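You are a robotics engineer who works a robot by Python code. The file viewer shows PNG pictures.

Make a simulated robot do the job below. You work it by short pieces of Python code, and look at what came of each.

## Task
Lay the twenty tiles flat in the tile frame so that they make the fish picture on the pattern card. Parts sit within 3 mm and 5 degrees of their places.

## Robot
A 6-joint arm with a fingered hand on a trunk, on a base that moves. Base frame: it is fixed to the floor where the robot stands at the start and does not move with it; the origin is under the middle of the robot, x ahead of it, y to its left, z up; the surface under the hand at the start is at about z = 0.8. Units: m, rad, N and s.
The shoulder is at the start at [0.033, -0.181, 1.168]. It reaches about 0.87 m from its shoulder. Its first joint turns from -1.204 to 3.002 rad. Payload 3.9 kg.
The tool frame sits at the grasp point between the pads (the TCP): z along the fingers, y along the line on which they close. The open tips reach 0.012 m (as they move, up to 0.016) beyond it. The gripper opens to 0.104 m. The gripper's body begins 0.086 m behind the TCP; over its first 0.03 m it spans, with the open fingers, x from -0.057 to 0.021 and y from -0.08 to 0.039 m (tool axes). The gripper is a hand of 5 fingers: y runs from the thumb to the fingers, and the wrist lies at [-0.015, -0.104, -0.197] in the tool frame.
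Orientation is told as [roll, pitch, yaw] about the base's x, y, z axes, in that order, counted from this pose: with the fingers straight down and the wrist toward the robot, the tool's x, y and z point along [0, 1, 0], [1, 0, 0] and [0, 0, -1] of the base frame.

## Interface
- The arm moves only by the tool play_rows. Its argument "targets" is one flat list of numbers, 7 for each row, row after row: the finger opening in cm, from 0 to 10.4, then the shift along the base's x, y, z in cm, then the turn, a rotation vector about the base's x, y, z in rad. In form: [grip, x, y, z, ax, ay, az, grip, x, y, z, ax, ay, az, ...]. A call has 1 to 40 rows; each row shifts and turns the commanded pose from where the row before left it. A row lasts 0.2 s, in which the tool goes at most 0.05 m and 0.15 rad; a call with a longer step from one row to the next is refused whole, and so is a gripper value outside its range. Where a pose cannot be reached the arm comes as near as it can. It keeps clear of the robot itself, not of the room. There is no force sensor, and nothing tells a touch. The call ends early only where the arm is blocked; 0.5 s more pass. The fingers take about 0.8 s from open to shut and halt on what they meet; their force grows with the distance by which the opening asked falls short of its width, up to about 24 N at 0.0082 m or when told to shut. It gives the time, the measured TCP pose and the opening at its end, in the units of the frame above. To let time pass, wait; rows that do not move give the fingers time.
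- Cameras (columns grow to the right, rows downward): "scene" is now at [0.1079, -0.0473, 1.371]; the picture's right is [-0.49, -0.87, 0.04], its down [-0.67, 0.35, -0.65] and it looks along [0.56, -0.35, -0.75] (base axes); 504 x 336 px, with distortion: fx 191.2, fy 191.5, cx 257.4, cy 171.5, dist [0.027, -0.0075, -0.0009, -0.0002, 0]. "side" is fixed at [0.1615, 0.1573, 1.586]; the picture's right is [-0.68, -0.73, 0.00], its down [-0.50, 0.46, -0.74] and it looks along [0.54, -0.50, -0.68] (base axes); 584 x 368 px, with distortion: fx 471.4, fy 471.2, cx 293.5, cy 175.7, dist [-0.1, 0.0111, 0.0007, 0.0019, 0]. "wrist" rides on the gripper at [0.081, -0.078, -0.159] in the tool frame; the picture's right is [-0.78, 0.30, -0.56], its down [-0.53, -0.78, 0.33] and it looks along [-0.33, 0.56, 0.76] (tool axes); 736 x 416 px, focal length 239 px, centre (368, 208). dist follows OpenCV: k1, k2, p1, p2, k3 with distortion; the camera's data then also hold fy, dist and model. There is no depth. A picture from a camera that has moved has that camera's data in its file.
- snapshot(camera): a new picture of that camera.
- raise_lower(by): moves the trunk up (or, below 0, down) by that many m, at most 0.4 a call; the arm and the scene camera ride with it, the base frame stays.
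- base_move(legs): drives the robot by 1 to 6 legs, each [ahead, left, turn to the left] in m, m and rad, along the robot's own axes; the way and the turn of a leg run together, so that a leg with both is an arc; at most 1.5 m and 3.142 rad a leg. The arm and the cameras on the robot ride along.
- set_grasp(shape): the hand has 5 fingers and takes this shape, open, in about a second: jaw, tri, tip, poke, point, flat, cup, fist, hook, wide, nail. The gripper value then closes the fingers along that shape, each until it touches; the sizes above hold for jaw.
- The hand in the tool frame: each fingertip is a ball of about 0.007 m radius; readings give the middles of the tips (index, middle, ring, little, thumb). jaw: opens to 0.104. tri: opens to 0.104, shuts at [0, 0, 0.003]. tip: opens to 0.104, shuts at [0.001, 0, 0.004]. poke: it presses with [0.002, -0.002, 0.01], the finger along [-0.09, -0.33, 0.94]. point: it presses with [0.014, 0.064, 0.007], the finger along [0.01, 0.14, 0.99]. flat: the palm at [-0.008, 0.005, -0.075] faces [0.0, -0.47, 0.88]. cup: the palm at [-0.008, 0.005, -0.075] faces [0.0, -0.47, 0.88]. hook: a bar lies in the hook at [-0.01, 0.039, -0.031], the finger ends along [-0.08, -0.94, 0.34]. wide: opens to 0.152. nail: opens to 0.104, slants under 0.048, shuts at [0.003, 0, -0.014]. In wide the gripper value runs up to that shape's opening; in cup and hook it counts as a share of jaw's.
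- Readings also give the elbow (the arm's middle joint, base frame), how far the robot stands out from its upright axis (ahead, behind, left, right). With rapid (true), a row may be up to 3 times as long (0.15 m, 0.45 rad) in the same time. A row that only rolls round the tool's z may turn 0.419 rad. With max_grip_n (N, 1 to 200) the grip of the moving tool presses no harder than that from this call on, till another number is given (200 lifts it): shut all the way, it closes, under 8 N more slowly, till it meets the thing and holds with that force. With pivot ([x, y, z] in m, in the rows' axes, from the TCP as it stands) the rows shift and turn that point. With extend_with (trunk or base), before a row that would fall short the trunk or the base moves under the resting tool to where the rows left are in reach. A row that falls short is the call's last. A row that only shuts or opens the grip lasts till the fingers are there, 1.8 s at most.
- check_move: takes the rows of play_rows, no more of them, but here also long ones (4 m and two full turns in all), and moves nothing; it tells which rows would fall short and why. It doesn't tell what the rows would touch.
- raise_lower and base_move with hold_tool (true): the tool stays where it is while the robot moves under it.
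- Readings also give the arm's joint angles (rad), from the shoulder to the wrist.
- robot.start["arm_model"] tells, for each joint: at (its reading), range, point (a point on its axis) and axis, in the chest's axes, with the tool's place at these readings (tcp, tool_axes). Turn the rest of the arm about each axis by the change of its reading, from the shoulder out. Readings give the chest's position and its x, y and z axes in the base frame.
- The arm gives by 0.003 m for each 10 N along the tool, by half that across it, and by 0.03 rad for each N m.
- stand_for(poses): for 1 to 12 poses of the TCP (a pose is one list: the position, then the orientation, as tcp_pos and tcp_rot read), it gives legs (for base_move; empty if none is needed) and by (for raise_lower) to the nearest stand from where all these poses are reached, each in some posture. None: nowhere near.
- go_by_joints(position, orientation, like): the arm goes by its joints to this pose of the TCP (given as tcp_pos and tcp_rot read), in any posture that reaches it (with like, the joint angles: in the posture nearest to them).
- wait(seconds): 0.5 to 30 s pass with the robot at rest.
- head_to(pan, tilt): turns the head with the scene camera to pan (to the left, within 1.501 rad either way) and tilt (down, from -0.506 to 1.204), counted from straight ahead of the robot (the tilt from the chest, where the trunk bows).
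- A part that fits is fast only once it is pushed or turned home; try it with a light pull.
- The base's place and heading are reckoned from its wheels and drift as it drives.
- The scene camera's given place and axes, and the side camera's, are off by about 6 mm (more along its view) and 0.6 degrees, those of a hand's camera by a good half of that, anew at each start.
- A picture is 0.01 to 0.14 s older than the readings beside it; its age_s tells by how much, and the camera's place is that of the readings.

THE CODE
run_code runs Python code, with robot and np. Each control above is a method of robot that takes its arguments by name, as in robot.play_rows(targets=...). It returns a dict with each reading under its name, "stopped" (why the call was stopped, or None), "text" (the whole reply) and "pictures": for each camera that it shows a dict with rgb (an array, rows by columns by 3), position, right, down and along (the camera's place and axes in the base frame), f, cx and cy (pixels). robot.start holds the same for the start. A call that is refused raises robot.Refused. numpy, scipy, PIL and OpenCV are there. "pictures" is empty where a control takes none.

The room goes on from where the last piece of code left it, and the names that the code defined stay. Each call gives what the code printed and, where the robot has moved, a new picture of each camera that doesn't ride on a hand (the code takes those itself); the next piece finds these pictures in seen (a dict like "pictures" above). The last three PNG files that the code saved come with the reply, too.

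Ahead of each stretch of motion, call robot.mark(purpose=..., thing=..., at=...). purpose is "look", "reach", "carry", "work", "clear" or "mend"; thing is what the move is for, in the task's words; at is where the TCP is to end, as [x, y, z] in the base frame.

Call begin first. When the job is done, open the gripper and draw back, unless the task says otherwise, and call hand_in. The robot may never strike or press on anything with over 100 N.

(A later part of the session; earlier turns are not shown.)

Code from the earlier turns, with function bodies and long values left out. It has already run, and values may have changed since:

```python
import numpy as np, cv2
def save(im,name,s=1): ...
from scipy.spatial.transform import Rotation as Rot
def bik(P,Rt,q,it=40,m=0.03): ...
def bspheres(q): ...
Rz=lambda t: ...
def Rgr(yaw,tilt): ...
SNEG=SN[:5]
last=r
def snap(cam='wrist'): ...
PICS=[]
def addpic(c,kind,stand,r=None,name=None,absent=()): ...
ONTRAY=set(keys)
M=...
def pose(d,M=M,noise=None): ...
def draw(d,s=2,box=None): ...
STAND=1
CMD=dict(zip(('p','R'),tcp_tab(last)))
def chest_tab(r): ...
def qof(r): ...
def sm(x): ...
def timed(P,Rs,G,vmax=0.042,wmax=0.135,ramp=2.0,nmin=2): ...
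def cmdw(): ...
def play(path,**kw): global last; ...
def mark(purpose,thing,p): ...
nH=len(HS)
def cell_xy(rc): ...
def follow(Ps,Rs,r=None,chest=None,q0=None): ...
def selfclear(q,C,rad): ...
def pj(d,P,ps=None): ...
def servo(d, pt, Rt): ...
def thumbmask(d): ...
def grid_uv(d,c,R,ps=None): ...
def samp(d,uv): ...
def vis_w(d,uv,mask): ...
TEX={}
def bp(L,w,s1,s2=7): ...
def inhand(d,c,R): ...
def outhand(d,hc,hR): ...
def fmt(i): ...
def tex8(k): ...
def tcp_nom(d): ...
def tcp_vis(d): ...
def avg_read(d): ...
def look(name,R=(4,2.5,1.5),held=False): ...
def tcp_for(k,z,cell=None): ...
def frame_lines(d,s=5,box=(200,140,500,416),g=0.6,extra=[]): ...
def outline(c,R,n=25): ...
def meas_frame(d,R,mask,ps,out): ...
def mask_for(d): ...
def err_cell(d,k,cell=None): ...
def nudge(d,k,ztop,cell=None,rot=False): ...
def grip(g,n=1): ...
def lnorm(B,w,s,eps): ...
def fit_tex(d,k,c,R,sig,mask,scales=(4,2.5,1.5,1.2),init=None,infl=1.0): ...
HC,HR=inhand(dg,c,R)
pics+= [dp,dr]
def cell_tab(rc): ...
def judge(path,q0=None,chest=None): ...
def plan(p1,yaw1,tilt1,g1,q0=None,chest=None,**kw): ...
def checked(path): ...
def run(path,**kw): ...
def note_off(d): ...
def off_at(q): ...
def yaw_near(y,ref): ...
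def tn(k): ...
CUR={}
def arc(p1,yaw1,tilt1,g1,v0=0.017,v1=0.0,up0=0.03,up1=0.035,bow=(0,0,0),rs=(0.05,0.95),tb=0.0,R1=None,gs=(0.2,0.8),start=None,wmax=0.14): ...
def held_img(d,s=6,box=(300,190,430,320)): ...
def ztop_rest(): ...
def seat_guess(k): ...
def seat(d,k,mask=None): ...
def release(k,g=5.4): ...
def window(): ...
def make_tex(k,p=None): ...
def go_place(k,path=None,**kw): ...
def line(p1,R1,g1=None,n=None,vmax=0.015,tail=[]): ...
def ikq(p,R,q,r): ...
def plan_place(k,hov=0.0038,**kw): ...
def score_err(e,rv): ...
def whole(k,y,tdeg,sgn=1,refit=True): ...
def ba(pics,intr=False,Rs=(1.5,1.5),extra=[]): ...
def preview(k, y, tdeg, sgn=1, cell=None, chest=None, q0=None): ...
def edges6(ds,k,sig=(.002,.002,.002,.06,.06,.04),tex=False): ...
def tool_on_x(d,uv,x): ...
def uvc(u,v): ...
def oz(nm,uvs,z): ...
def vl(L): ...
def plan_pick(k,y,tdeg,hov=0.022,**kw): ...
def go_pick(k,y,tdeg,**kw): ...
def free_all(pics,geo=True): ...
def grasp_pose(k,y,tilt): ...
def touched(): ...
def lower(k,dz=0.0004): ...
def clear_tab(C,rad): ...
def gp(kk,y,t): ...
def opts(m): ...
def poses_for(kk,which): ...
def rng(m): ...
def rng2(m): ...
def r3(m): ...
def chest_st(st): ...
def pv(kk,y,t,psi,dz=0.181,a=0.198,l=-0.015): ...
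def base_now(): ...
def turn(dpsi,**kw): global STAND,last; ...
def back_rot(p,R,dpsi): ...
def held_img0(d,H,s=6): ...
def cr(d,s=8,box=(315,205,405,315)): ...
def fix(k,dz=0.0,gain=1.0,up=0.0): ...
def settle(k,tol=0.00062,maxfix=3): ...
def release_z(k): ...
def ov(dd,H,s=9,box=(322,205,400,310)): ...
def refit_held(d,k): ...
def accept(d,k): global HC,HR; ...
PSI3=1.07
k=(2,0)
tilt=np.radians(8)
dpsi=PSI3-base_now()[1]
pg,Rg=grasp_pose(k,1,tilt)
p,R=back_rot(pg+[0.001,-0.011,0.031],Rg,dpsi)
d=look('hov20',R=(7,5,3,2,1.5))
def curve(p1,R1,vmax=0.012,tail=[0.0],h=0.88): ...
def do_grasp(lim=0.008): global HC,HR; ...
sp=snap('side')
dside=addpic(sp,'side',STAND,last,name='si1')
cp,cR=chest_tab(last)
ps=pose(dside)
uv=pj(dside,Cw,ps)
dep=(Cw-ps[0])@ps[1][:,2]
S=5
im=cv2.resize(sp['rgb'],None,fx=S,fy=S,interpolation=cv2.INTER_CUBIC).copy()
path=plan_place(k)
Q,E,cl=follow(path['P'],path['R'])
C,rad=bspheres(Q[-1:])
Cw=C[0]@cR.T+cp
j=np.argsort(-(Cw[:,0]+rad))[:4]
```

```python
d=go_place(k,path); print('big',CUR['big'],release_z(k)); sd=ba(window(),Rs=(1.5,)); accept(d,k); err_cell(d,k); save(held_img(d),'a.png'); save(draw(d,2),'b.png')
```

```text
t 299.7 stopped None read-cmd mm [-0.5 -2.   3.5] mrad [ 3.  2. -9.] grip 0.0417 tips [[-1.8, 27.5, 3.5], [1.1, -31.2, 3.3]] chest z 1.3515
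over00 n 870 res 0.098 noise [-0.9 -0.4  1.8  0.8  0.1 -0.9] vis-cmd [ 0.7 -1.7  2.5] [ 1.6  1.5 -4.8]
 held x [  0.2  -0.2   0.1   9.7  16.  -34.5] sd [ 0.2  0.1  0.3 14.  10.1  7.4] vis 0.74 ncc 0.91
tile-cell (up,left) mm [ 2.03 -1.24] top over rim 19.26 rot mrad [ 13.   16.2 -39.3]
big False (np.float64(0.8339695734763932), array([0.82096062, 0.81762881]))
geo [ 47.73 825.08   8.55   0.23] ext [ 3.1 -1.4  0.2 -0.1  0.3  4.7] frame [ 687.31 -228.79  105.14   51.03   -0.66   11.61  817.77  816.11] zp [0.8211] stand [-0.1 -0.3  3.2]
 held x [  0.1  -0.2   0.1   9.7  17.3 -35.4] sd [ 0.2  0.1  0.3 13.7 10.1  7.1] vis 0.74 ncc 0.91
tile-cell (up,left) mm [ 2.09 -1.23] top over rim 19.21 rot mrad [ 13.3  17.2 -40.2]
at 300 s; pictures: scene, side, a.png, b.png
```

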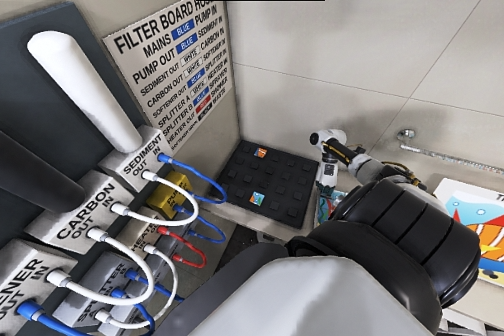

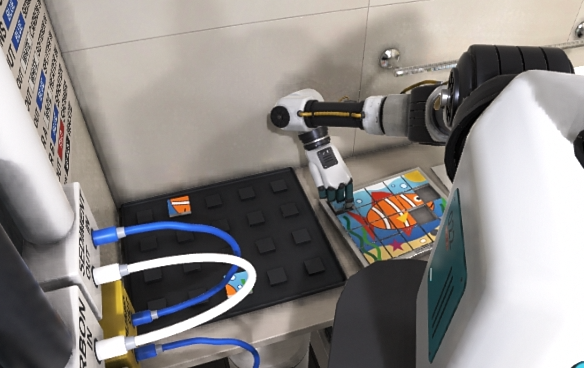

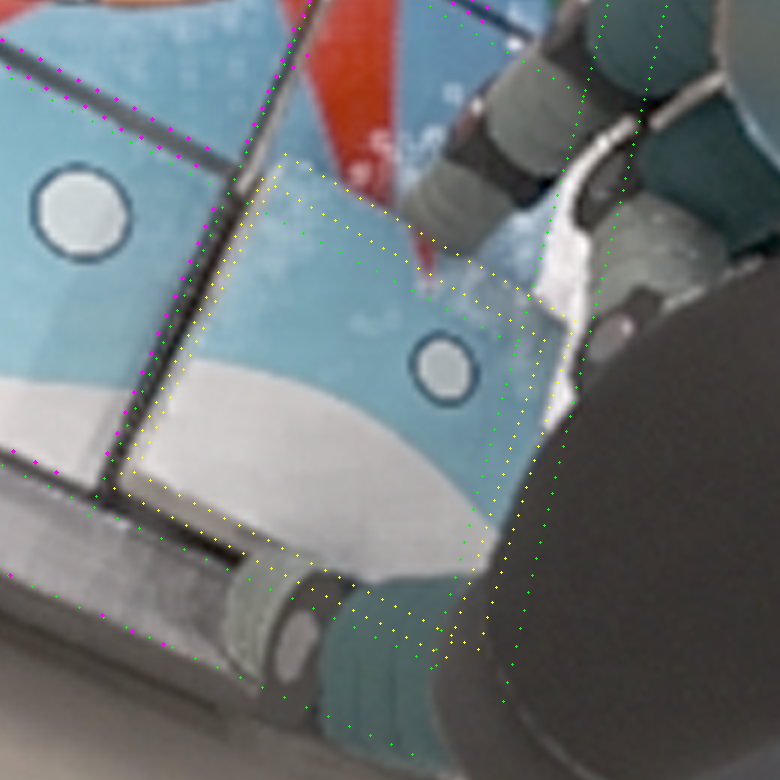

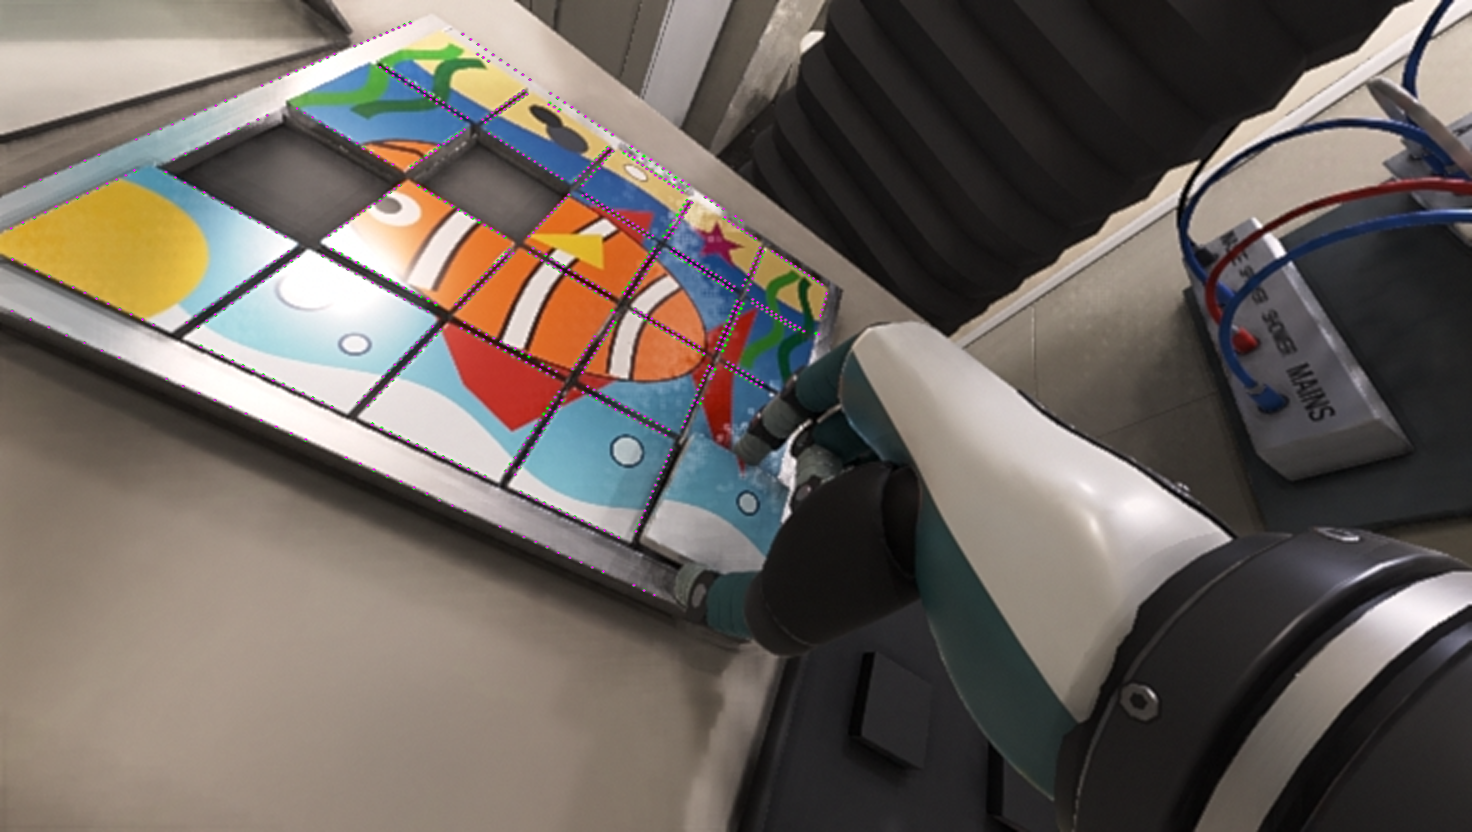

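```python
CUR['hsig']=[.0008,.0008,.0003,.015,.015,.06]; accept(d,k); err_cell(d,k)
s=settle(k); print('score',s); save(held_img(CUR['at'],10),'a.png')
```

```text
held x [  0.1  -0.2   0.    9.5  13.9 -38.9] sd [ 0.2  0.1  0.3 11.7  9.2  7. ] vis 0.74 ncc 0.91
tile-cell (up,left) mm [ 2.04 -1.23] top over rim 19.19 rot mrad [ 12.8  13.9 -43.7]
t 300.6 stopped None read-cmd mm [-0.7 -2.2  2.5] mrad [ 1.  4. -7.] grip 0.0417 tips [[-1.8, 27.5, 3.5], [0.2, -30.7, 3.2]] chest z 1.3516
at00 n 879 res 0.085 noise [ 0.8  1.  -0.4  0.8  1.  -0.2] vis-cmd [ 0.2 -1.5  2.7] [ 2.5  3.2 -6.5]
 held x [  0.1   0.3   0.1  10.9   8.5 -15.1] sd [ 0.2  0.1  0.3 11.4  8.9  6.3] vis 0.73 ncc 0.91
tile-cell (up,left) mm [0.35 0.87] top over rim 16.68 rot mrad [14.9  9.9 20.6]
shift [-0.19 -0.68  0.5 ]
t 301.3 stopped None read-cmd mm [-0.3 -2.4  1.6] mrad [ 4.  5. -9.] grip 0.0417 tips [[0.2, 27.2, 4.0], [0.2, -30.7, 3.2]] chest z 1.3515
at00+ n 872 res 0.087 noise [-1.  -0.4  1.   0.8  0.3  0.2] vis-cmd [ 0.7 -1.6  2. ] [ 2.9  3.8 -6.9]
 held x [  0.1   0.3   0.1   7.5  10.5 -12.5] sd [ 0.2  0.1  0.3 11.   8.4  6.3] vis 0.73 ncc 0.913
tile-cell (up,left) mm [0.53 0.01] top over rim 16.47 rot mrad [11.9 13.   5.3]
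score 0.0005319146556428435
at 301 s; pictures: scene, side, a.png
```

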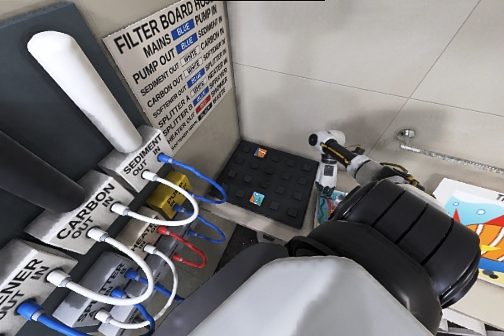

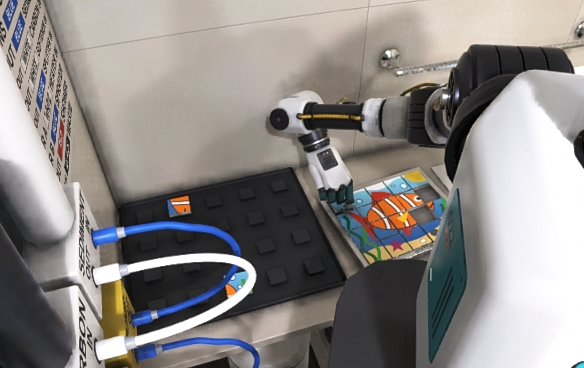

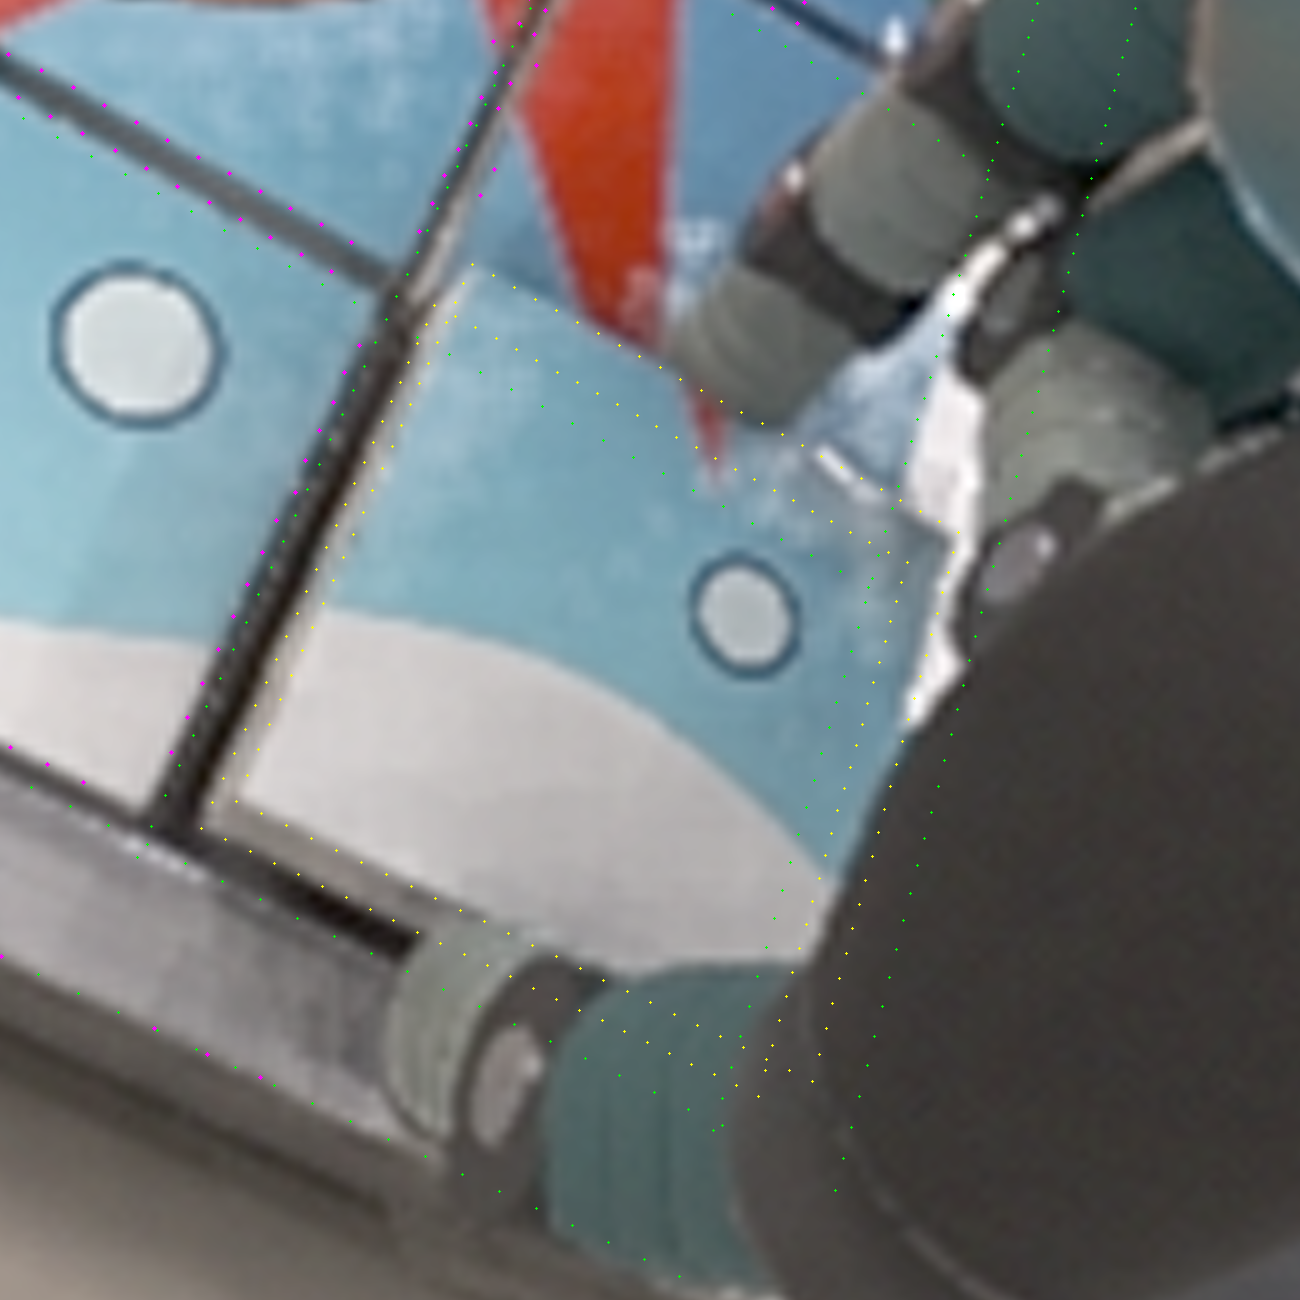

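```python
d=release(k)
for kk in [(3,0),(0,0),(1,2),(3,1)]: edges6(window(),kk)
```

```text
t 302.6 stopped None read-cmd mm [-0.4 -2.3  1.8] mrad [ 4.  5. -9.] grip 0.0546 tips [[-0.9, 33.5, 4.5], [0.7, -35.4, 2.9]] chest z 1.3516
rel00 n 868 res 0.086 noise [-0.9  0.   0.9  0.8  0.3  0.2] vis-cmd [ 0.6 -1.5  2.2] [ 3.   4.2 -6.9]
 seat (2, 0) flat [ 0.5 -0.3  0.   0.1  0.1 10.6] sd [0.1 0.1 0.1 1.  1.  5. ] vis 0.71 ncc 0.918
 seat (2, 0) free [ 1.  -0.8  0.9 31.9 -2.7  0.2] sd [ 0.4  0.2  0.7 19.  11.3  7.7] vis 0.71 ncc 0.921
 edges [ 0.37 -0.28]
(3, 0) (3, 3) edges6 [ 0.5 -0.4 -0.1  4.9 -6.2  1.3] sd [0.1 0.2 0.1 4.  6.1 6.6] views 4
(0, 0) (3, 2) edges6 [  0.6   0.3   0.   -1.4 -11.3   5.2] sd [0.2 0.2 0.1 4.9 5.3 8. ] views 3
(1, 2) (1, 3) edges6 [-0.6  0.3 -0.1  0.5  0.9 -1.7] sd [0.1 0.1 0.1 3.7 3.3 4.1] views 6
(3, 1) (3, 4) edges6 [-0.6  0.7 -0.2  4.   5.6  0.8] sd [0.1 0.1 0.1 2.9 5.8 3. ] views 12
at 303 s; pictures: scene, side, a.png
```

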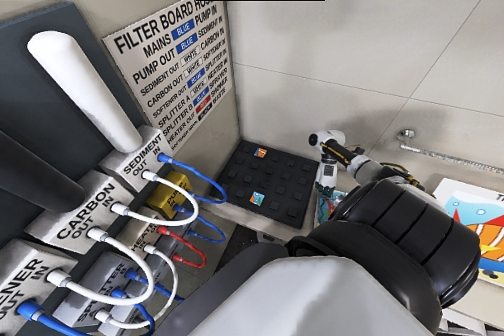

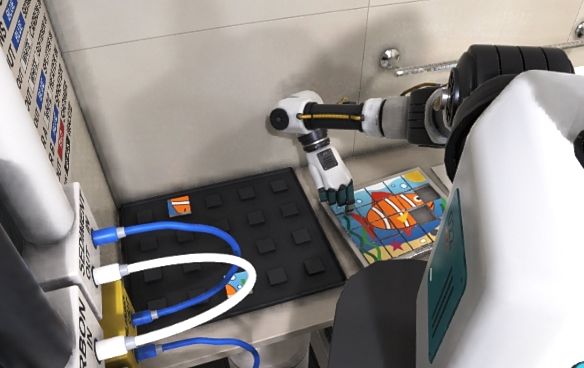

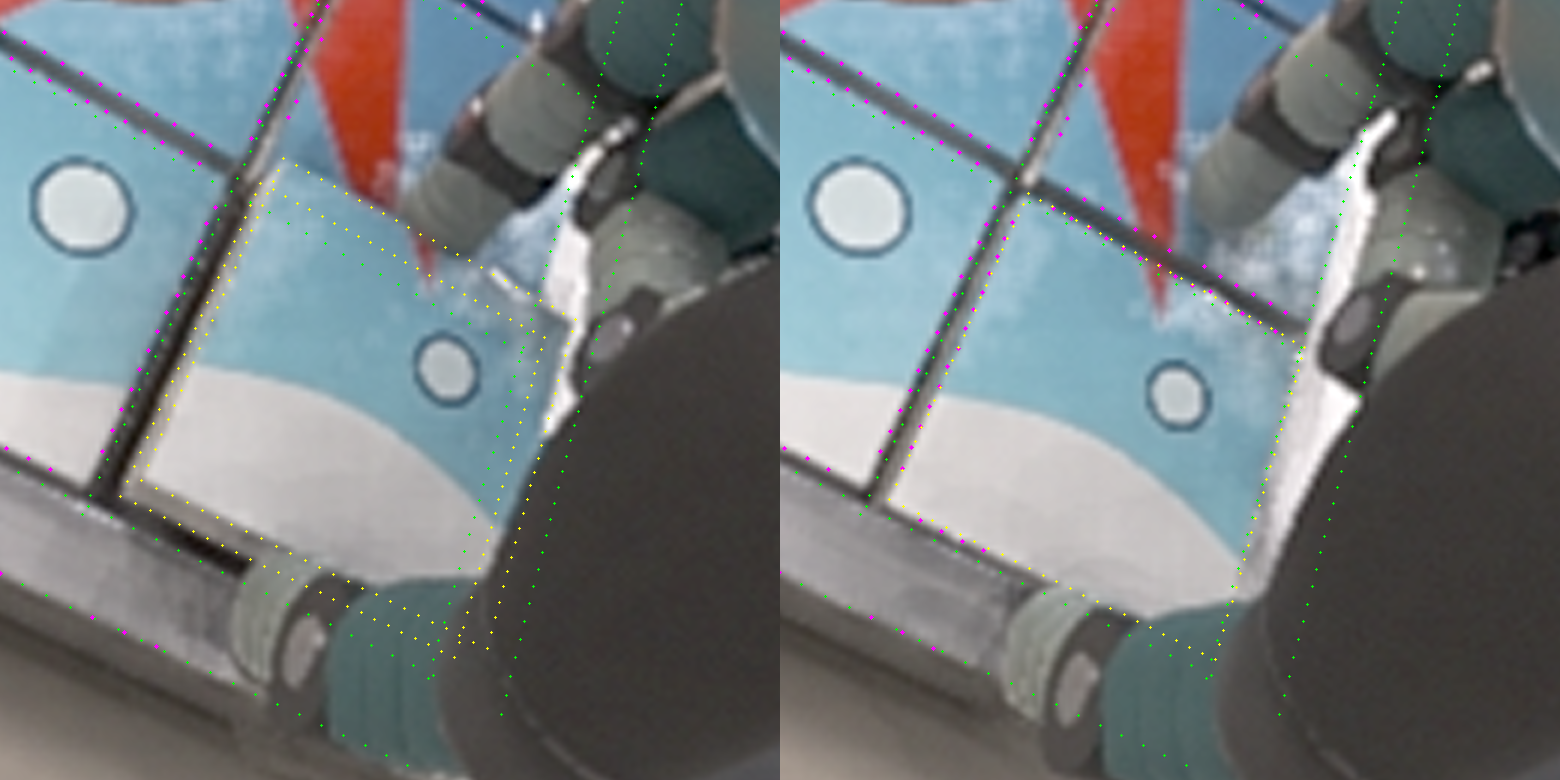

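```python
def reach(p,R,chest):
    cp,cR=chest; q,e=bik(np.tile((p-cp)@cR,(len(SNEG),1)),np.tile(cR.T@R,(len(SNEG),1,1)),SNEG.copy(),m=0.02); ok=(e<5e-4)&(q[:,4]<-0.1)
    if not ok.any(): return '--'
    q=q[ok]; C,rad=bspheres(q); cl=clear_tab(C@cR.T+cp,rad); s1,s2=selfclear(q,C,rad); env=np.min(list(cl.values()),0); j=np.argmax(np.minimum(env,0.05)+np.minimum(s1,0)+np.minimum(s2,0))
    return f"q{q[j].round(2)} {min(cl,key=lambda a:cl[a][j])} {env[j]*1e3:.0f} q2 {s1[j]:.2f} cam {s2[j]*1e3:.0f}"
ch6=chest_st((0.198,-0.015,0.6,0.181)); chn=chest_tab(last); CUR['wall']=0
print('nose pick',reach(*grasp_pose((3,2),1,np.radians(-4)),chn))
for X in [(2,2),(1,2),(2,3),(1,3)]:
    print(X,'set',reach(*grasp_pose(X,1,np.radians(-4)),chn))
    for t in (-8,-12): print('    regrasp',t,reach(*grasp_pose(X,0,np.radians(t)),ch6))
for t in (-6,-8,-10,-12,-16): print('place',t,reach(np.r_[cell_xy((1,4)),0.834],Rgr(M['frame'][2],np.radians(t)),ch6))
```

```text
nose pick q[-0.33  0.38  1.95  0.53 -0.95 -0.39] hose 72 q2 0.33 cam 12
(2, 2) set q[-0.19  0.59  1.74  0.84 -0.9  -0.55] hose 137 q2 0.54 cam 19
    regrasp -8 q[ 0.25 -0.34  1.15 -0.92 -1.04  0.87] hose -8 q2 -0.22 cam 34
    regrasp -12 q[ 0.28 -0.35  1.09 -0.99 -1.08  0.89] hose -16 q2 -0.22 cam 35
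(1, 2) set q[-0.02  0.66  1.48  0.99 -0.89 -0.67] back 86 q2 0.62 cam 25
    regrasp -8 q[ 0.5  -0.21  0.82 -0.83 -1.01  1.  ] hose 36 q2 -0.02 cam 42
    regrasp -12 q[ 0.55 -0.22  0.73 -0.89 -1.04  1.03] hose 32 q2 -0.02 cam 43
(2, 3) set q[-0.48  0.83  1.84  0.98 -0.63 -0.46] table 157 q2 0.78 cam 15
    regrasp -8 q[ 0.1  -0.24  1.4  -0.78 -1.07  0.74] hose 37 q2 -0.23 cam 28
    regrasp -12 q[ 0.13 -0.26  1.35 -0.85 -1.09  0.75] hose 29 q2 -0.22 cam 28
(1, 3) set q[-0.26  0.89  1.55  1.33 -0.74 -0.82] back 87 q2 0.84 cam 33
    regrasp -8 q[ 0.31 -0.1   1.16 -0.63 -1.02  0.73] back 86 q2 0.03 cam 27
    regrasp -12 q[ 0.34 -0.12  1.1  -0.71 -1.04  0.75] hose 82 q2 0.02 cam 28
place -6 q[-0.75  0.99  1.66  0.04 -0.54  1.26] card 17 q2 0.94 cam 54
place -8 q[-0.73  0.97  1.67  0.03 -0.59  1.22] card 20 q2 0.92 cam 52
place -10 q[-0.71  0.95  1.68  0.02 -0.64  1.18] card 23 q2 0.90 cam 51
place -12 q[-0.68  0.92  1.69  0.   -0.68  1.15] card 27 q2 0.87 cam 50
place -16 q[-0.64  0.87  1.69 -0.04 -0.77  1.07] card 34 q2 0.82 cam 45
at 303 s; pictures: none, as the robot has not moved
```

```python
for X in [(2,4),(1,4),(0,3),(1,3)]:
    for t in (-12,-4,4): print(X,'set',t,reach(*grasp_pose(X,1,np.radians(t)),chn),'| at 0.6',reach(*grasp_pose(X,1,np.radians(t+8)),ch6))
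    for t in (-8,-12): print('    regrasp',t,reach(*grasp_pose(X,0,np.radians(t)),ch6))
for t in (-12,-4,4,12): print('nose pick',t,reach(*grasp_pose((3,2),1,np.radians(t)),chn),'| at 0.6',reach(*grasp_pose((3,2),1,np.radians(t)),ch6))
```

```text
(2, 4) set -12 q[-0.86  1.    1.88  0.59 -0.22 -0.11] table 138 q2 0.95 cam 3 | at 0.6 q[ 0.03  0.39  1.65  0.93 -1.25 -1.05] table 153 q2 0.35 cam 22
(2, 4) set -4 q[-0.84  1.14  1.87  1.14 -0.23 -0.42] table 157 q2 1.09 cam 13 | at 0.6 q[ 0.11  0.4   1.54  1.01 -1.36 -1.03] rail 140 q2 0.43 cam 16
(2, 4) set 4 q[-0.75  1.22  1.78  1.75 -0.35 -0.85] rail 140 q2 1.17 cam 34 | at 0.6 q[ 0.21  0.41  1.4   1.08 -1.46 -1.02] back 118 q2 0.52 cam 10
    regrasp -8 q[-0.03 -0.1   1.6  -0.59 -1.09  0.65] hose 92 q2 -0.14 cam 23
    regrasp -12 q[-0.01 -0.12  1.55 -0.67 -1.1   0.65] hose 83 q2 -0.16 cam 23
(1, 4) set -12 q[-0.67  1.12  1.69  1.33 -0.28 -0.71] back 93 q2 1.07 cam 27 | at 0.6 q[ 0.3   0.4   1.28  0.98 -1.26 -1.21] back 86 q2 0.53 cam 29
(1, 4) set -4 q[-0.57  1.15  1.59  1.74 -0.46 -0.99] back 86 q2 1.10 cam 42 | at 0.6 q[ 0.42  0.4   1.1   1.02 -1.37 -1.22] back 68 q2 0.56 cam 22
(1, 4) set 4 q[-0.43  1.11  1.44  1.87 -0.69 -1.09] back 68 q2 1.06 cam 48 | at 0.6 q[ 0.58  0.39  0.84  1.03 -1.45 -1.27] back 37 q2 0.60 cam 17
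    regrasp -8 q[ 0.18  0.03  1.35 -0.48 -1.06  0.68] back 86 q2 0.11 cam 24
    regrasp -12 q[ 0.2   0.    1.31 -0.56 -1.08  0.68] back 86 q2 0.11 cam 24
(0, 3) set -12 q[-0.06  0.85  1.3   1.32 -0.75 -1.03] back 12 q2 0.81 cam 44 | at 0.6 --
(0, 3) set -4 q[ 0.08  0.84  1.14  1.43 -0.92 -1.11] back 5 q2 0.83 cam 41 | at 0.6 --
(0, 3) set 4 q[ 0.27  0.81  0.89  1.46 -1.11 -1.21] back -13 q2 0.93 cam 36 | at 0.6 --
    regrasp -8 q[ 0.58 -0.01  0.73 -0.6  -0.88  0.83] back 4 q2 0.21 cam 32
    regrasp -12 q[ 0.62 -0.02  0.65 -0.68 -0.89  0.86] back 5 q2 0.20 cam 34
(1, 3) set -12 q[-0.34  0.86  1.65  1.09 -0.61 -0.71] back 93 q2 0.81 cam 27 | at 0.6 q[ 0.43  0.23  1.16  0.81 -1.27 -1.22] back 87 q2 0.40 cam 29
(1, 3) set -4 q[-0.26  0.89  1.55  1.33 -0.74 -0.82] back 87 q2 0.84 cam 33 | at 0.6 q[ 0.56  0.25  0.96  0.86 -1.34 -1.23] back 65 q2 0.45 cam 25
(1, 3) set 4 q[-0.15  0.89  1.42  1.48 -0.9  -0.91] back 65 q2 0.84 cam 34 | at 0.6 q[ 0.76  0.25  0.59  0.9  -1.36 -1.31] back 35 q2 0.50 cam 26
    regrasp -8 q[ 0.31 -0.1   1.16 -0.63 -1.02  0.73] back 86 q2 0.03 cam 27
    regrasp -12 q[ 0.34 -0.12  1.1  -0.71 -1.04  0.75] hose 82 q2 0.02 cam 28
nose pick -12 q[-0.35  0.27  1.97  0.32 -0.91 -0.44] hose 57 q2 0.22 cam 14 | at 0.6 q[ 0.01 -0.23  1.71  0.23 -1.19 -1.08] hose 56 q2 -0.27 cam 26
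nose pick -4 q[-0.33  0.38  1.95  0.53 -0.95 -0.39] hose 72 q2 0.33 cam 12 | at 0.6 q[ 0.07 -0.16  1.67  0.35 -1.29 -0.99] hose 72 q2 -0.18 cam 17
nose pick 4 q[-0.3   0.47  1.91  0.74 -0.97 -0.37] hose 86 q2 0.43 cam 11 | at 0.6 q[ 0.14 -0.1   1.6   0.48 -1.38 -0.91] hose 86 q2 -0.05 cam 10
nose pick 12 q[-0.26  0.55  1.84  0.96 -0.98 -0.38] hose 104 q2 0.50 cam 12 | at 0.6 q[ 0.2  -0.04  1.51  0.61 -1.44 -0.85] hose 104 q2 0.07 cam 5
at 303 s; pictures: none, as the robot has not moved
```

```python
k=(3,2); CUR.update(wall=0,sgn=1,hsig=[.0008,.0008,.0003,.015,.015,.04])
d=go_pick(k,1,4); save(draw(d,2),'b.png'); sd=ba(window(),Rs=(1.5,))
pg,Rg=grasp_pose(k,1,CUR['tilt']); print('to grasp',((pg-tcp_vis(d)[0])*1e3).round(1),(Rot.from_matrix(Rg@tcp_vis(d)[1].T).as_rotvec()*1e3).round(1))
```

```text
plan {'bow': (0, 0, 0), 'rs': (0.03, 0.97), 'tb': 0} bad 0 rows 17 {'back': 7, 'left': 160, 'hose': 86, 'rail': 82, 'card': 191, 'table': 169, 'q2': 468, 'cam': 8} qend [-0.31  0.52  1.98  0.74 -0.99 -0.3 ]
t 306.5 stopped None read-cmd mm [-1.1 -1.2  3.2] mrad [ 1. -1. -7.] grip 0.0578 tips [[-0.9, 34.9, 3.7], [0.1, -37.1, 2.7]] chest z 1.3512
hov32 n 45 res 0.038 noise [ 0.3 -0.1 -0.1  0.2  0.5  0.4] vis-cmd [-1.  -1.5  3.8] [ 0.4 -0.3 -7.1]
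to grasp mm [ -0.4   1.9 -22.9]
geo [ 47.77 825.     8.57   0.2 ] ext [ 3.2 -1.6  0.2 -0.2  0.3  4.7] frame [ 687.1  -229.01  105.42   51.07   -0.74   11.63  817.81  816.07] zp [0.8211] stand [-0.  -0.5  3.7]
to grasp [ -0.6   1.8 -22.8] [-0.3  0.2  6.9]
at 307 s; pictures: scene, side, b.png
```

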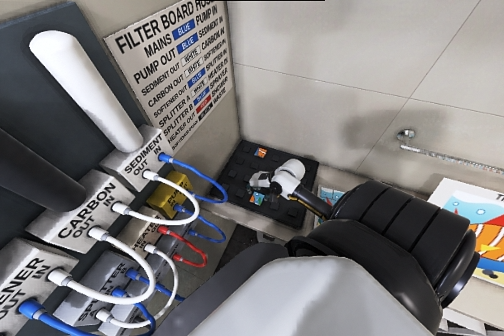

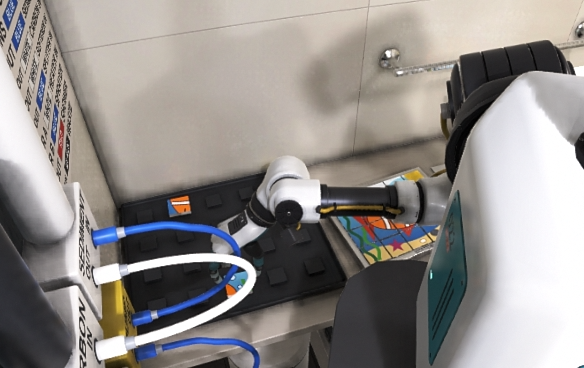

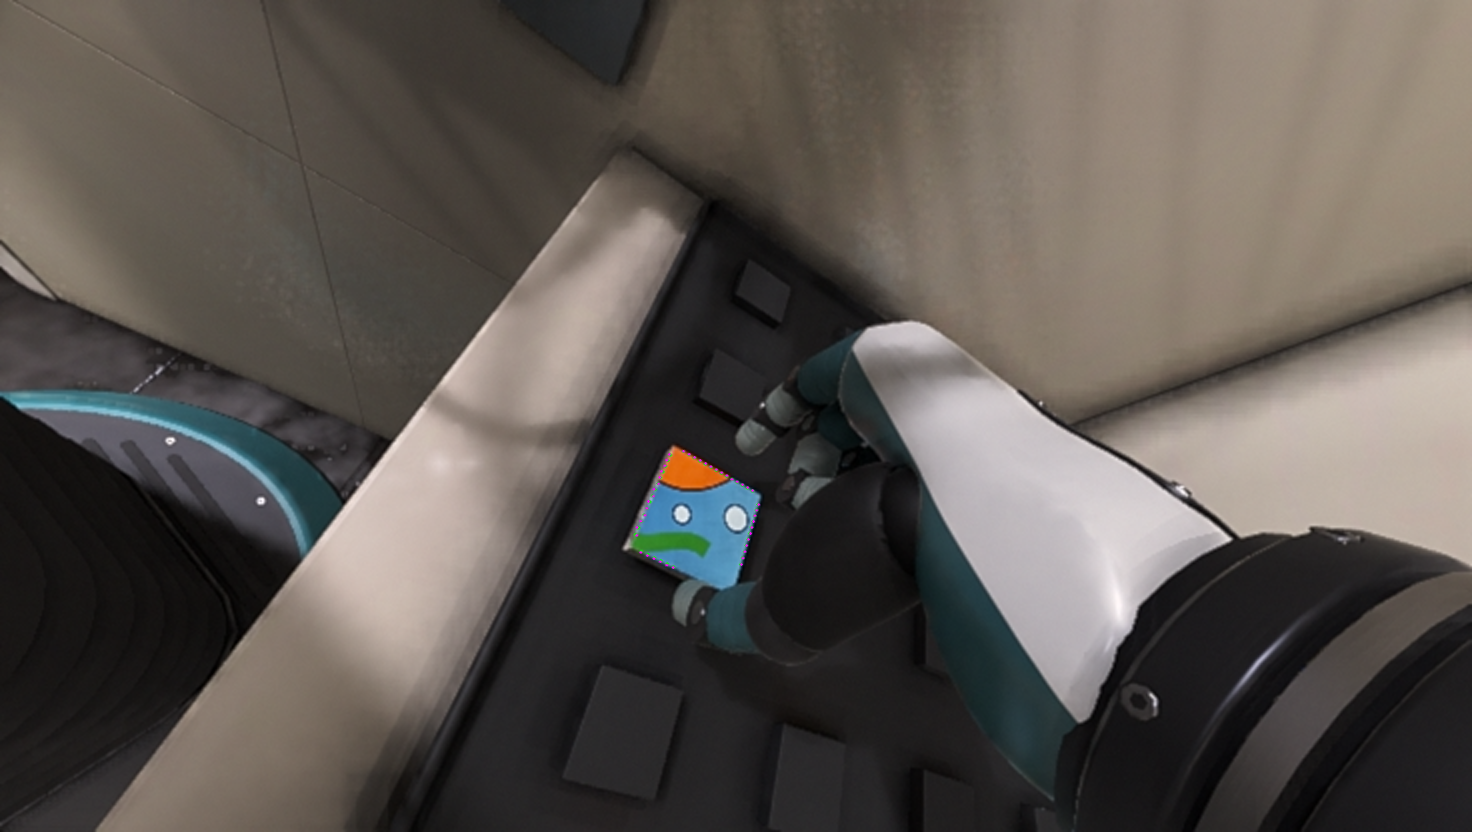

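```python
dg=do_grasp()
X=(1,4); print({kk:M['tile'][kk][:2].round(4) for kk in [(1,4),(1,3),(2,4),(0,4)]})
cX=np.r_[M['tile'][X][:2],M['geo'][1]+0.0010]; RX=Rz(0.0)@HR.T; pX=cX-RX@HC
path=plan(pX+[0,0,0.008],np.pi/2,CUR['tilt'],0,R1=RX,v1=0.003,up0=0.02,up1=0.02); o=off_at(path['Q'][-1]); w=sm(np.linspace(0,1,len(path['G']))); path['P']=path['P']-w[:,None]*o
path['P']=np.vstack([path['P'],path['P'][-1]-np.outer([0.0042,0.007,0.008,0.008],[0,0,1])]); path['R']=np.concatenate([path['R'],path['R'][-1:].repeat(4,0)]); path['G']=np.r_[path['G'],0,0,0,0]
mark('carry',tn(k)+' (to a free pedestal, to regrasp it)',pX); r=run(path)
d=look('set14',held=True); note_off(d); accept(d,k); c,R=outhand(d,HC,HR); print('tile - pedestal',((c-np.r_[cX[:2],M['geo'][1]])*1e3).round(1),(Rot.from_matrix(R).as_rotvec()*1e3).round(0))
save(draw(d,2),'b.png')
```

```text
t 309.5 stopped None read-cmd mm [-0.6 -2.   4.5] mrad [ -2.   0. -10.] grip 0.0419 tips [[0.0, 27.0, 3.4], [-0.3, -30.8, 3.6]] chest z 1.3512
numpy/_core/fromnumeric.py:3860: RuntimeWarning: Mean of empty slice.
  return _methods._mean(a, axis=axis, dtype=dtype,
numpy/_core/_methods.py:144: RuntimeWarning: invalid value encountered in scalar divide
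  ret = ret.dtype.type(ret / rcount)
grip32 n 0 res nan noise [0. 0. 0. 0. 0. 0.] vis-cmd [-1.  -2.4  3.5] [-1.8  1.  -9.9]
grip fit x [-0.8 -1.2 -0.   0.4 -0.6 11.4] sd [0.1 0.1 0.2 3.8 3.5 2.8] vis 0.74 ncc 0.954 HC [ 1.  -1.4 -0.3] sep 57.8 tips under top [3.2 4.5]
{(1, 4): array([ 0.7788, -0.0068]), (1, 3): array([0.7784, 0.0719]), (2, 4): array([ 0.6968, -0.0071]), (0, 4): array([ 0.8606, -0.0066])}
plan {'bow': (0, 0, 0), 'rs': (0.03, 0.97), 'tb': 0} bad 0 rows 10 {'back': 70, 'left': 158, 'hose': 86, 'rail': 97, 'card': 169, 'table': 161, 'q2': 442, 'cam': 8} qend [-0.47  1.15  1.48  1.9  -0.64 -1.05]
t 312.4 stopped None read-cmd mm [-0.6 -2.2  2.8] mrad [ -1.  -2. -11.] grip 0.0419 tips [[0.0, 27.0, 3.4], [-0.3, -30.8, 3.6]] chest z 1.3513
set14 n 135 res 0.04 noise [-0.9  0.3 -0.5  0.7  0.8 -0.5] vis-cmd [-0.4 -1.5  2.2] [-2.3 -1.  -9.4]
 held x [-0.4 -0.3 -0.1 -2.8 -4.3 -4.3] sd [0.1 0.1 0.3 9.1 7.2 3.2] vis 0.75 ncc 0.954
tile - pedestal [ 0.1 -1.1  0.1] [ -5.  -5. -14.]
at 312 s; pictures: scene, side, b.png
```

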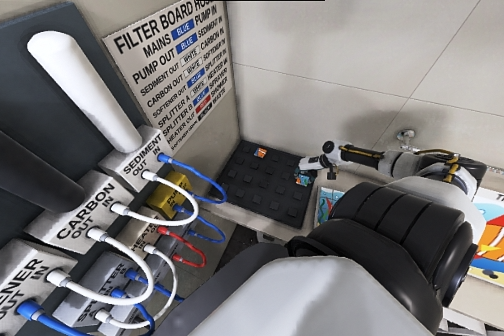

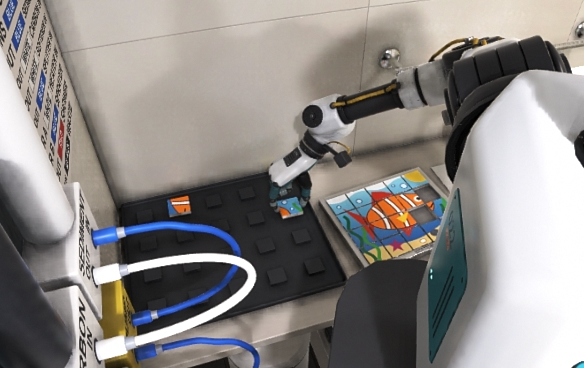

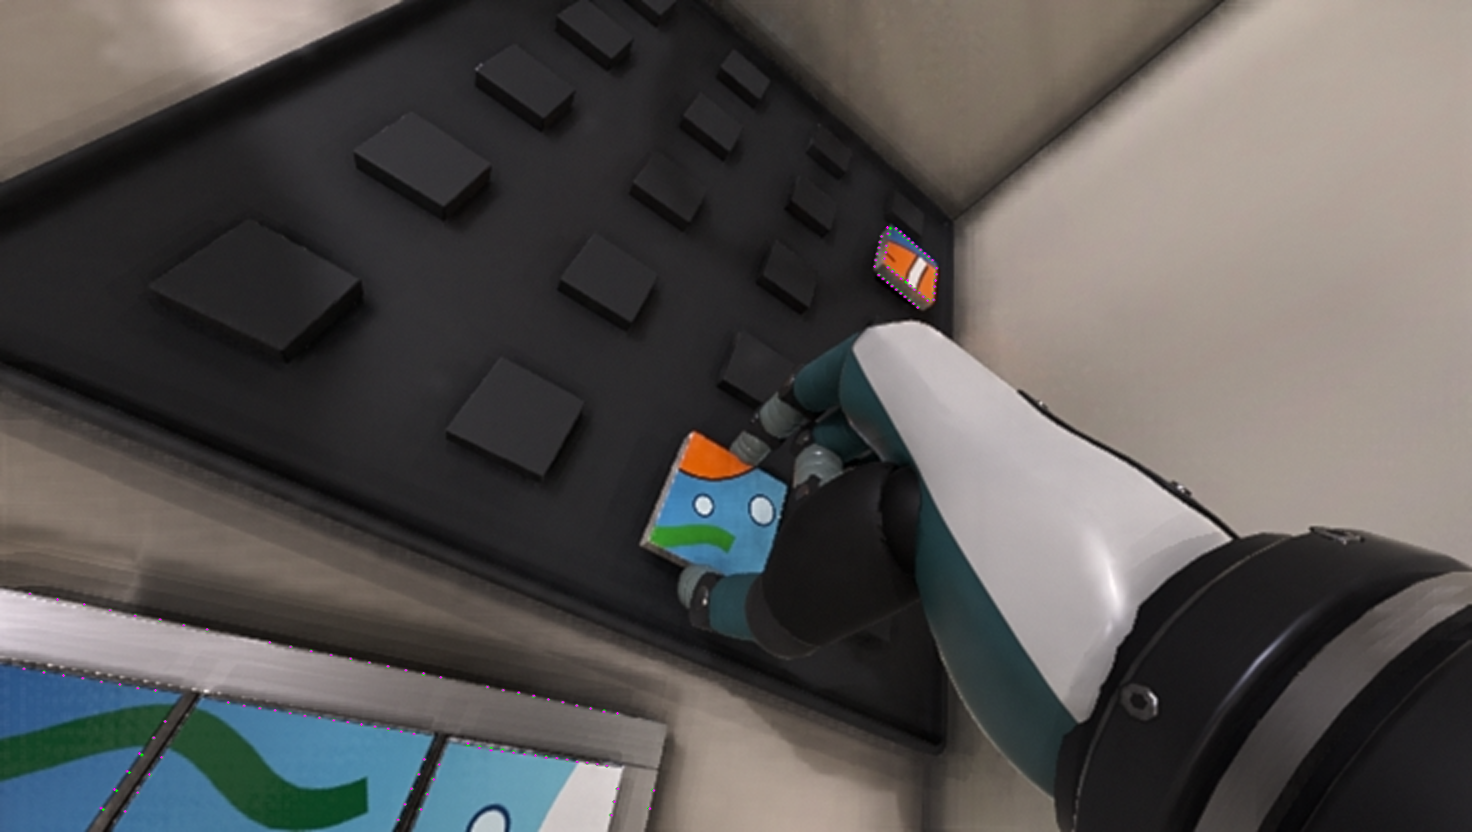

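```python
import warnings; warnings.filterwarnings('ignore')
mark('clear',tn(k),cmdw()[0]+[0,0,0.02]); r=grip(5.7); assert r['stopped'] is None
TEX32=TEX[k].copy(); OLD32=M['tile'][k].copy()
for dd in PICS: dd['ontray'].discard(k)
d=look('rel_set',held=True,R=(2.5,1.5)); d.pop('xmask')
c2,R2,i=fit_tex(d,k,np.r_[c[:2],M['geo'][1]],Rz(np.arctan2(R[1,0],R[0,0])),[.003,.003,.0002,.003,.003,.05],mask_for(d)); print(fmt(i))
M['tile'][k][:]=np.r_[c2[:2],np.arctan2(R2[1,0],R2[0,0])]; ONTRAY.add(k); d['ontray'].add(k); pics.append(d); print(M['tile'][k])
k=(0,1); CUR.update(wall=1,sgn=1)
d=go_pick(k,0,-4,v0=0.018); save(draw(d,2),'b.png'); sd=ba(window(),Rs=(1.5,))
pg,Rg=grasp_pose(k,0,CUR['tilt']); print('to grasp',((pg-tcp_vis(d)[0])*1e3).round(1),(Rot.from_matrix(Rg@tcp_vis(d)[1].T).as_rotvec()*1e3).round(1))
```

```text
t 313.7 stopped None read-cmd mm [-0.6 -2.2  3. ] mrad [ -3.  -1. -11.] grip 0.0582 tips [[-0.4, 35.8, 4.1], [0.1, -37.2, 3.1]] chest z 1.3513
rel_set n 133 res 0.045 noise [-0.5  0.4 -0.6  0.8  0.9 -0.4] vis-cmd [-0.3 -1.4  2.6] [-3.1 -1.2 -9.3]
x [ 0.1 -0.1 -0.  -0.  -0.1 -3.6] sd [0.1 0.1 0.2 2.9 2.8 2.7] vis 0.69 ncc 0.961
[ 0.778993   -0.00796559 -0.01731493]
plan {'bow': (0, 0, 0), 'rs': (0.03, 0.97), 'tb': 0} bad 0 rows 16 {'back': 9, 'left': 11, 'hose': 74, 'rail': 98, 'card': 168, 'table': 130, 'q2': 424, 'cam': 3} qend [ 0.51  0.24  0.87 -0.45 -1.1   1.15]
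t 318.1 stopped None read-cmd mm [-1.  -1.7  2.3] mrad [-1.  6. -4.] grip 0.0582 tips [[-0.4, 35.8, 4.1], [0.1, -37.2, 3.1]] chest z 1.3514
hov01 n 92 res 0.07 noise [-0.5  0.1  1.  -0.2 -0.3  0.1] vis-cmd [-1.3 -2.5  1.6] [-1.4  6.6 -2.2]
to grasp mm [  2.8   2.4 -21.2]
geo [ 47.78 825.02   8.51   0.18] ext [ 3.4 -1.7 -0.2 -0.1  0.3  4.8] frame [ 687.23 -228.95  106.29   51.03   -0.7    11.66  817.8   816.1 ] zp [0.8211] stand [ 0.1 -0.8  4.5]
to grasp [  2.9   2.4 -21.2] [ 1.4 -6.6  3.7]
at 318 s; pictures: scene, side, b.png
```

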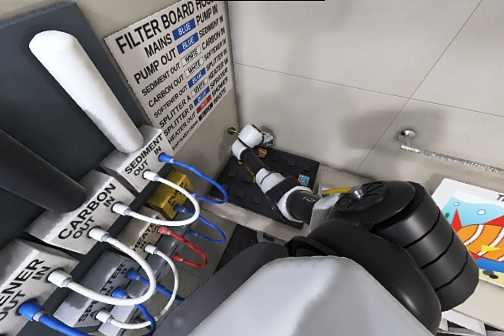

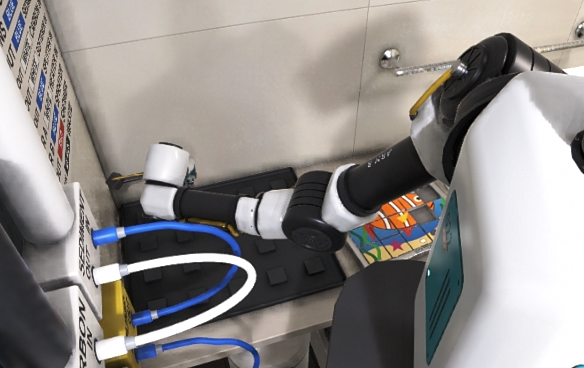

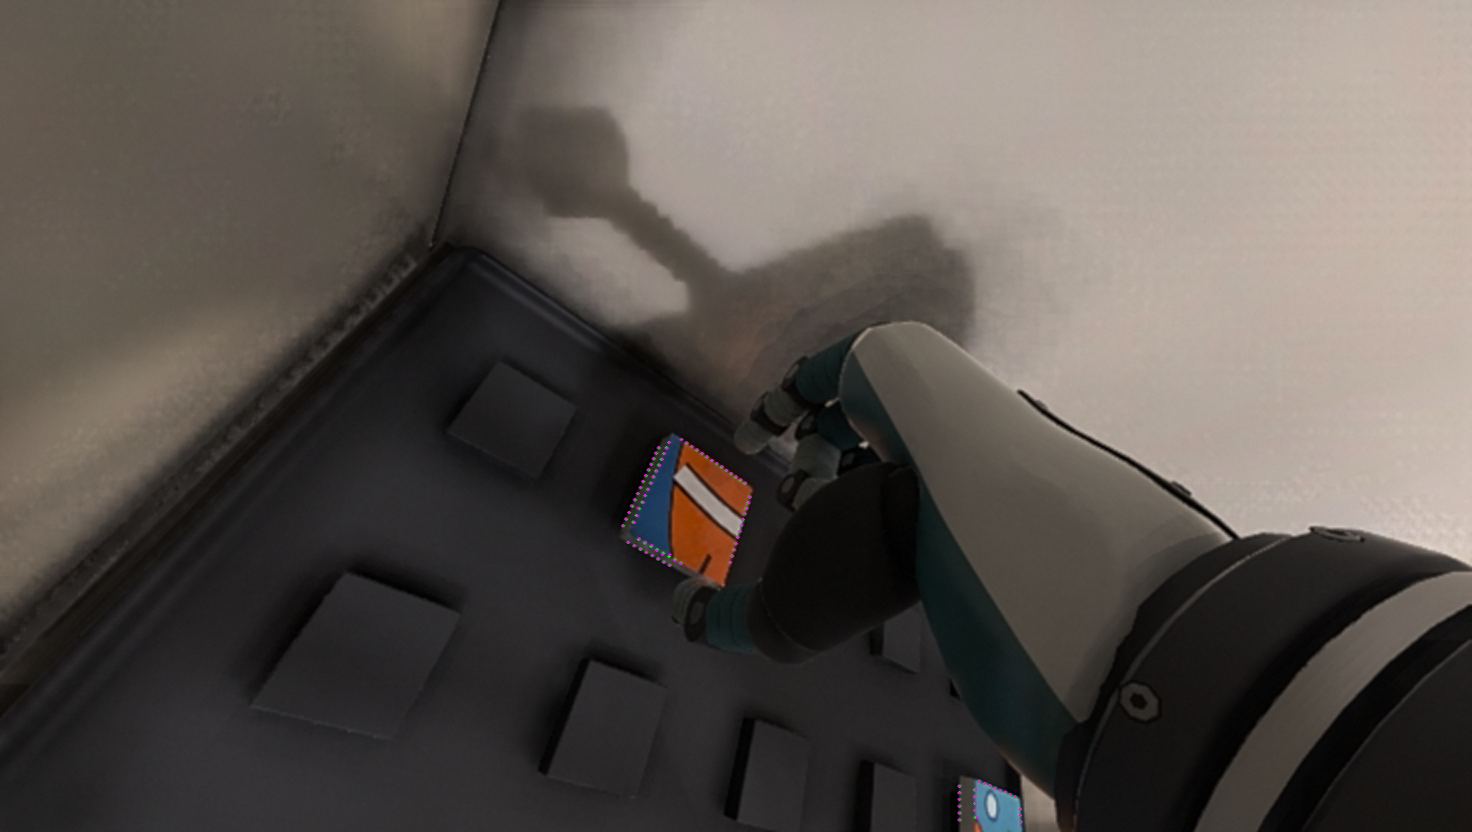

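```python
dg=do_grasp()
PSI4=0.60; dpsi=PSI4-base_now()[1]
pP,RP=tcp_for(k,0.835); pw=pP+[0.0,0.055,0.028]; p,R=back_rot(pw,RP,dpsi)
path=plan(p,np.pi/2+M['frame'][2]-dpsi,CUR['tilt'],0,R1=R,up1=0.01); checked(path)
cp,cR=chest_tab(last); C,rad=bspheres(path['Q'][-1:]); Cw=C[0]@cR.T+cp; cb=base_now()[0]
cl=clear_tab(np.array([(Cw-cb)@Rz(dpsi*f).T+cb for f in np.linspace(0,1.05,12)]),rad); print({a:(v*1e3).round(0).min() for a,v in cl.items()},p,path['P'][:,2].round(3))
```

```text
t 320.6 stopped None read-cmd mm [-0.6 -3.   1.9] mrad [ 0.  9. -7.] grip 0.043 tips [[0.8, 28.0, 3.7], [0.2, -29.9, 1.9]] chest z 1.3514
grip01 n 9 res 0.121 noise [-1.   0.3 -0.6 -0.2 -0.2  0.3] vis-cmd [-1.  -2.6  1.4] [-0.1  8.3 -7.3]
grip fit x [-0.9  0.1 -0.1  0.   4.2 -1. ] sd [0.1 0.1 0.2 3.2 2.8 2.5] vis 0.75 ncc 0.969 HC [-0.2 -0.7 -0.3] sep 57.9 tips under top [3.  3.3]
plan {'bow': (0, 0, 0), 'rs': (0.03, 0.97), 'tb': 0} bad 0 rows 19 {'back': 5, 'left': 9, 'hose': 70, 'rail': 134, 'card': 194, 'table': 114, 'q2': 421, 'cam': 2} qend [-0.64  1.34  1.7   2.13 -0.66 -1.57]
{'back': np.float64(98.0), 'left': np.float64(297.0), 'hose': np.float64(231.0), 'rail': np.float64(62.0), 'card': np.float64(53.0), 'table': np.float64(206.0)} [0.71026352 0.00923763 0.86269814] [0.833 0.847 0.852 0.856 0.859 0.861 0.863 0.864 0.865 0.866 0.867 0.868 0.868 0.868 0.868 0.868 0.867 0.865 0.863]
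at 321 s; pictures: scene, side
```

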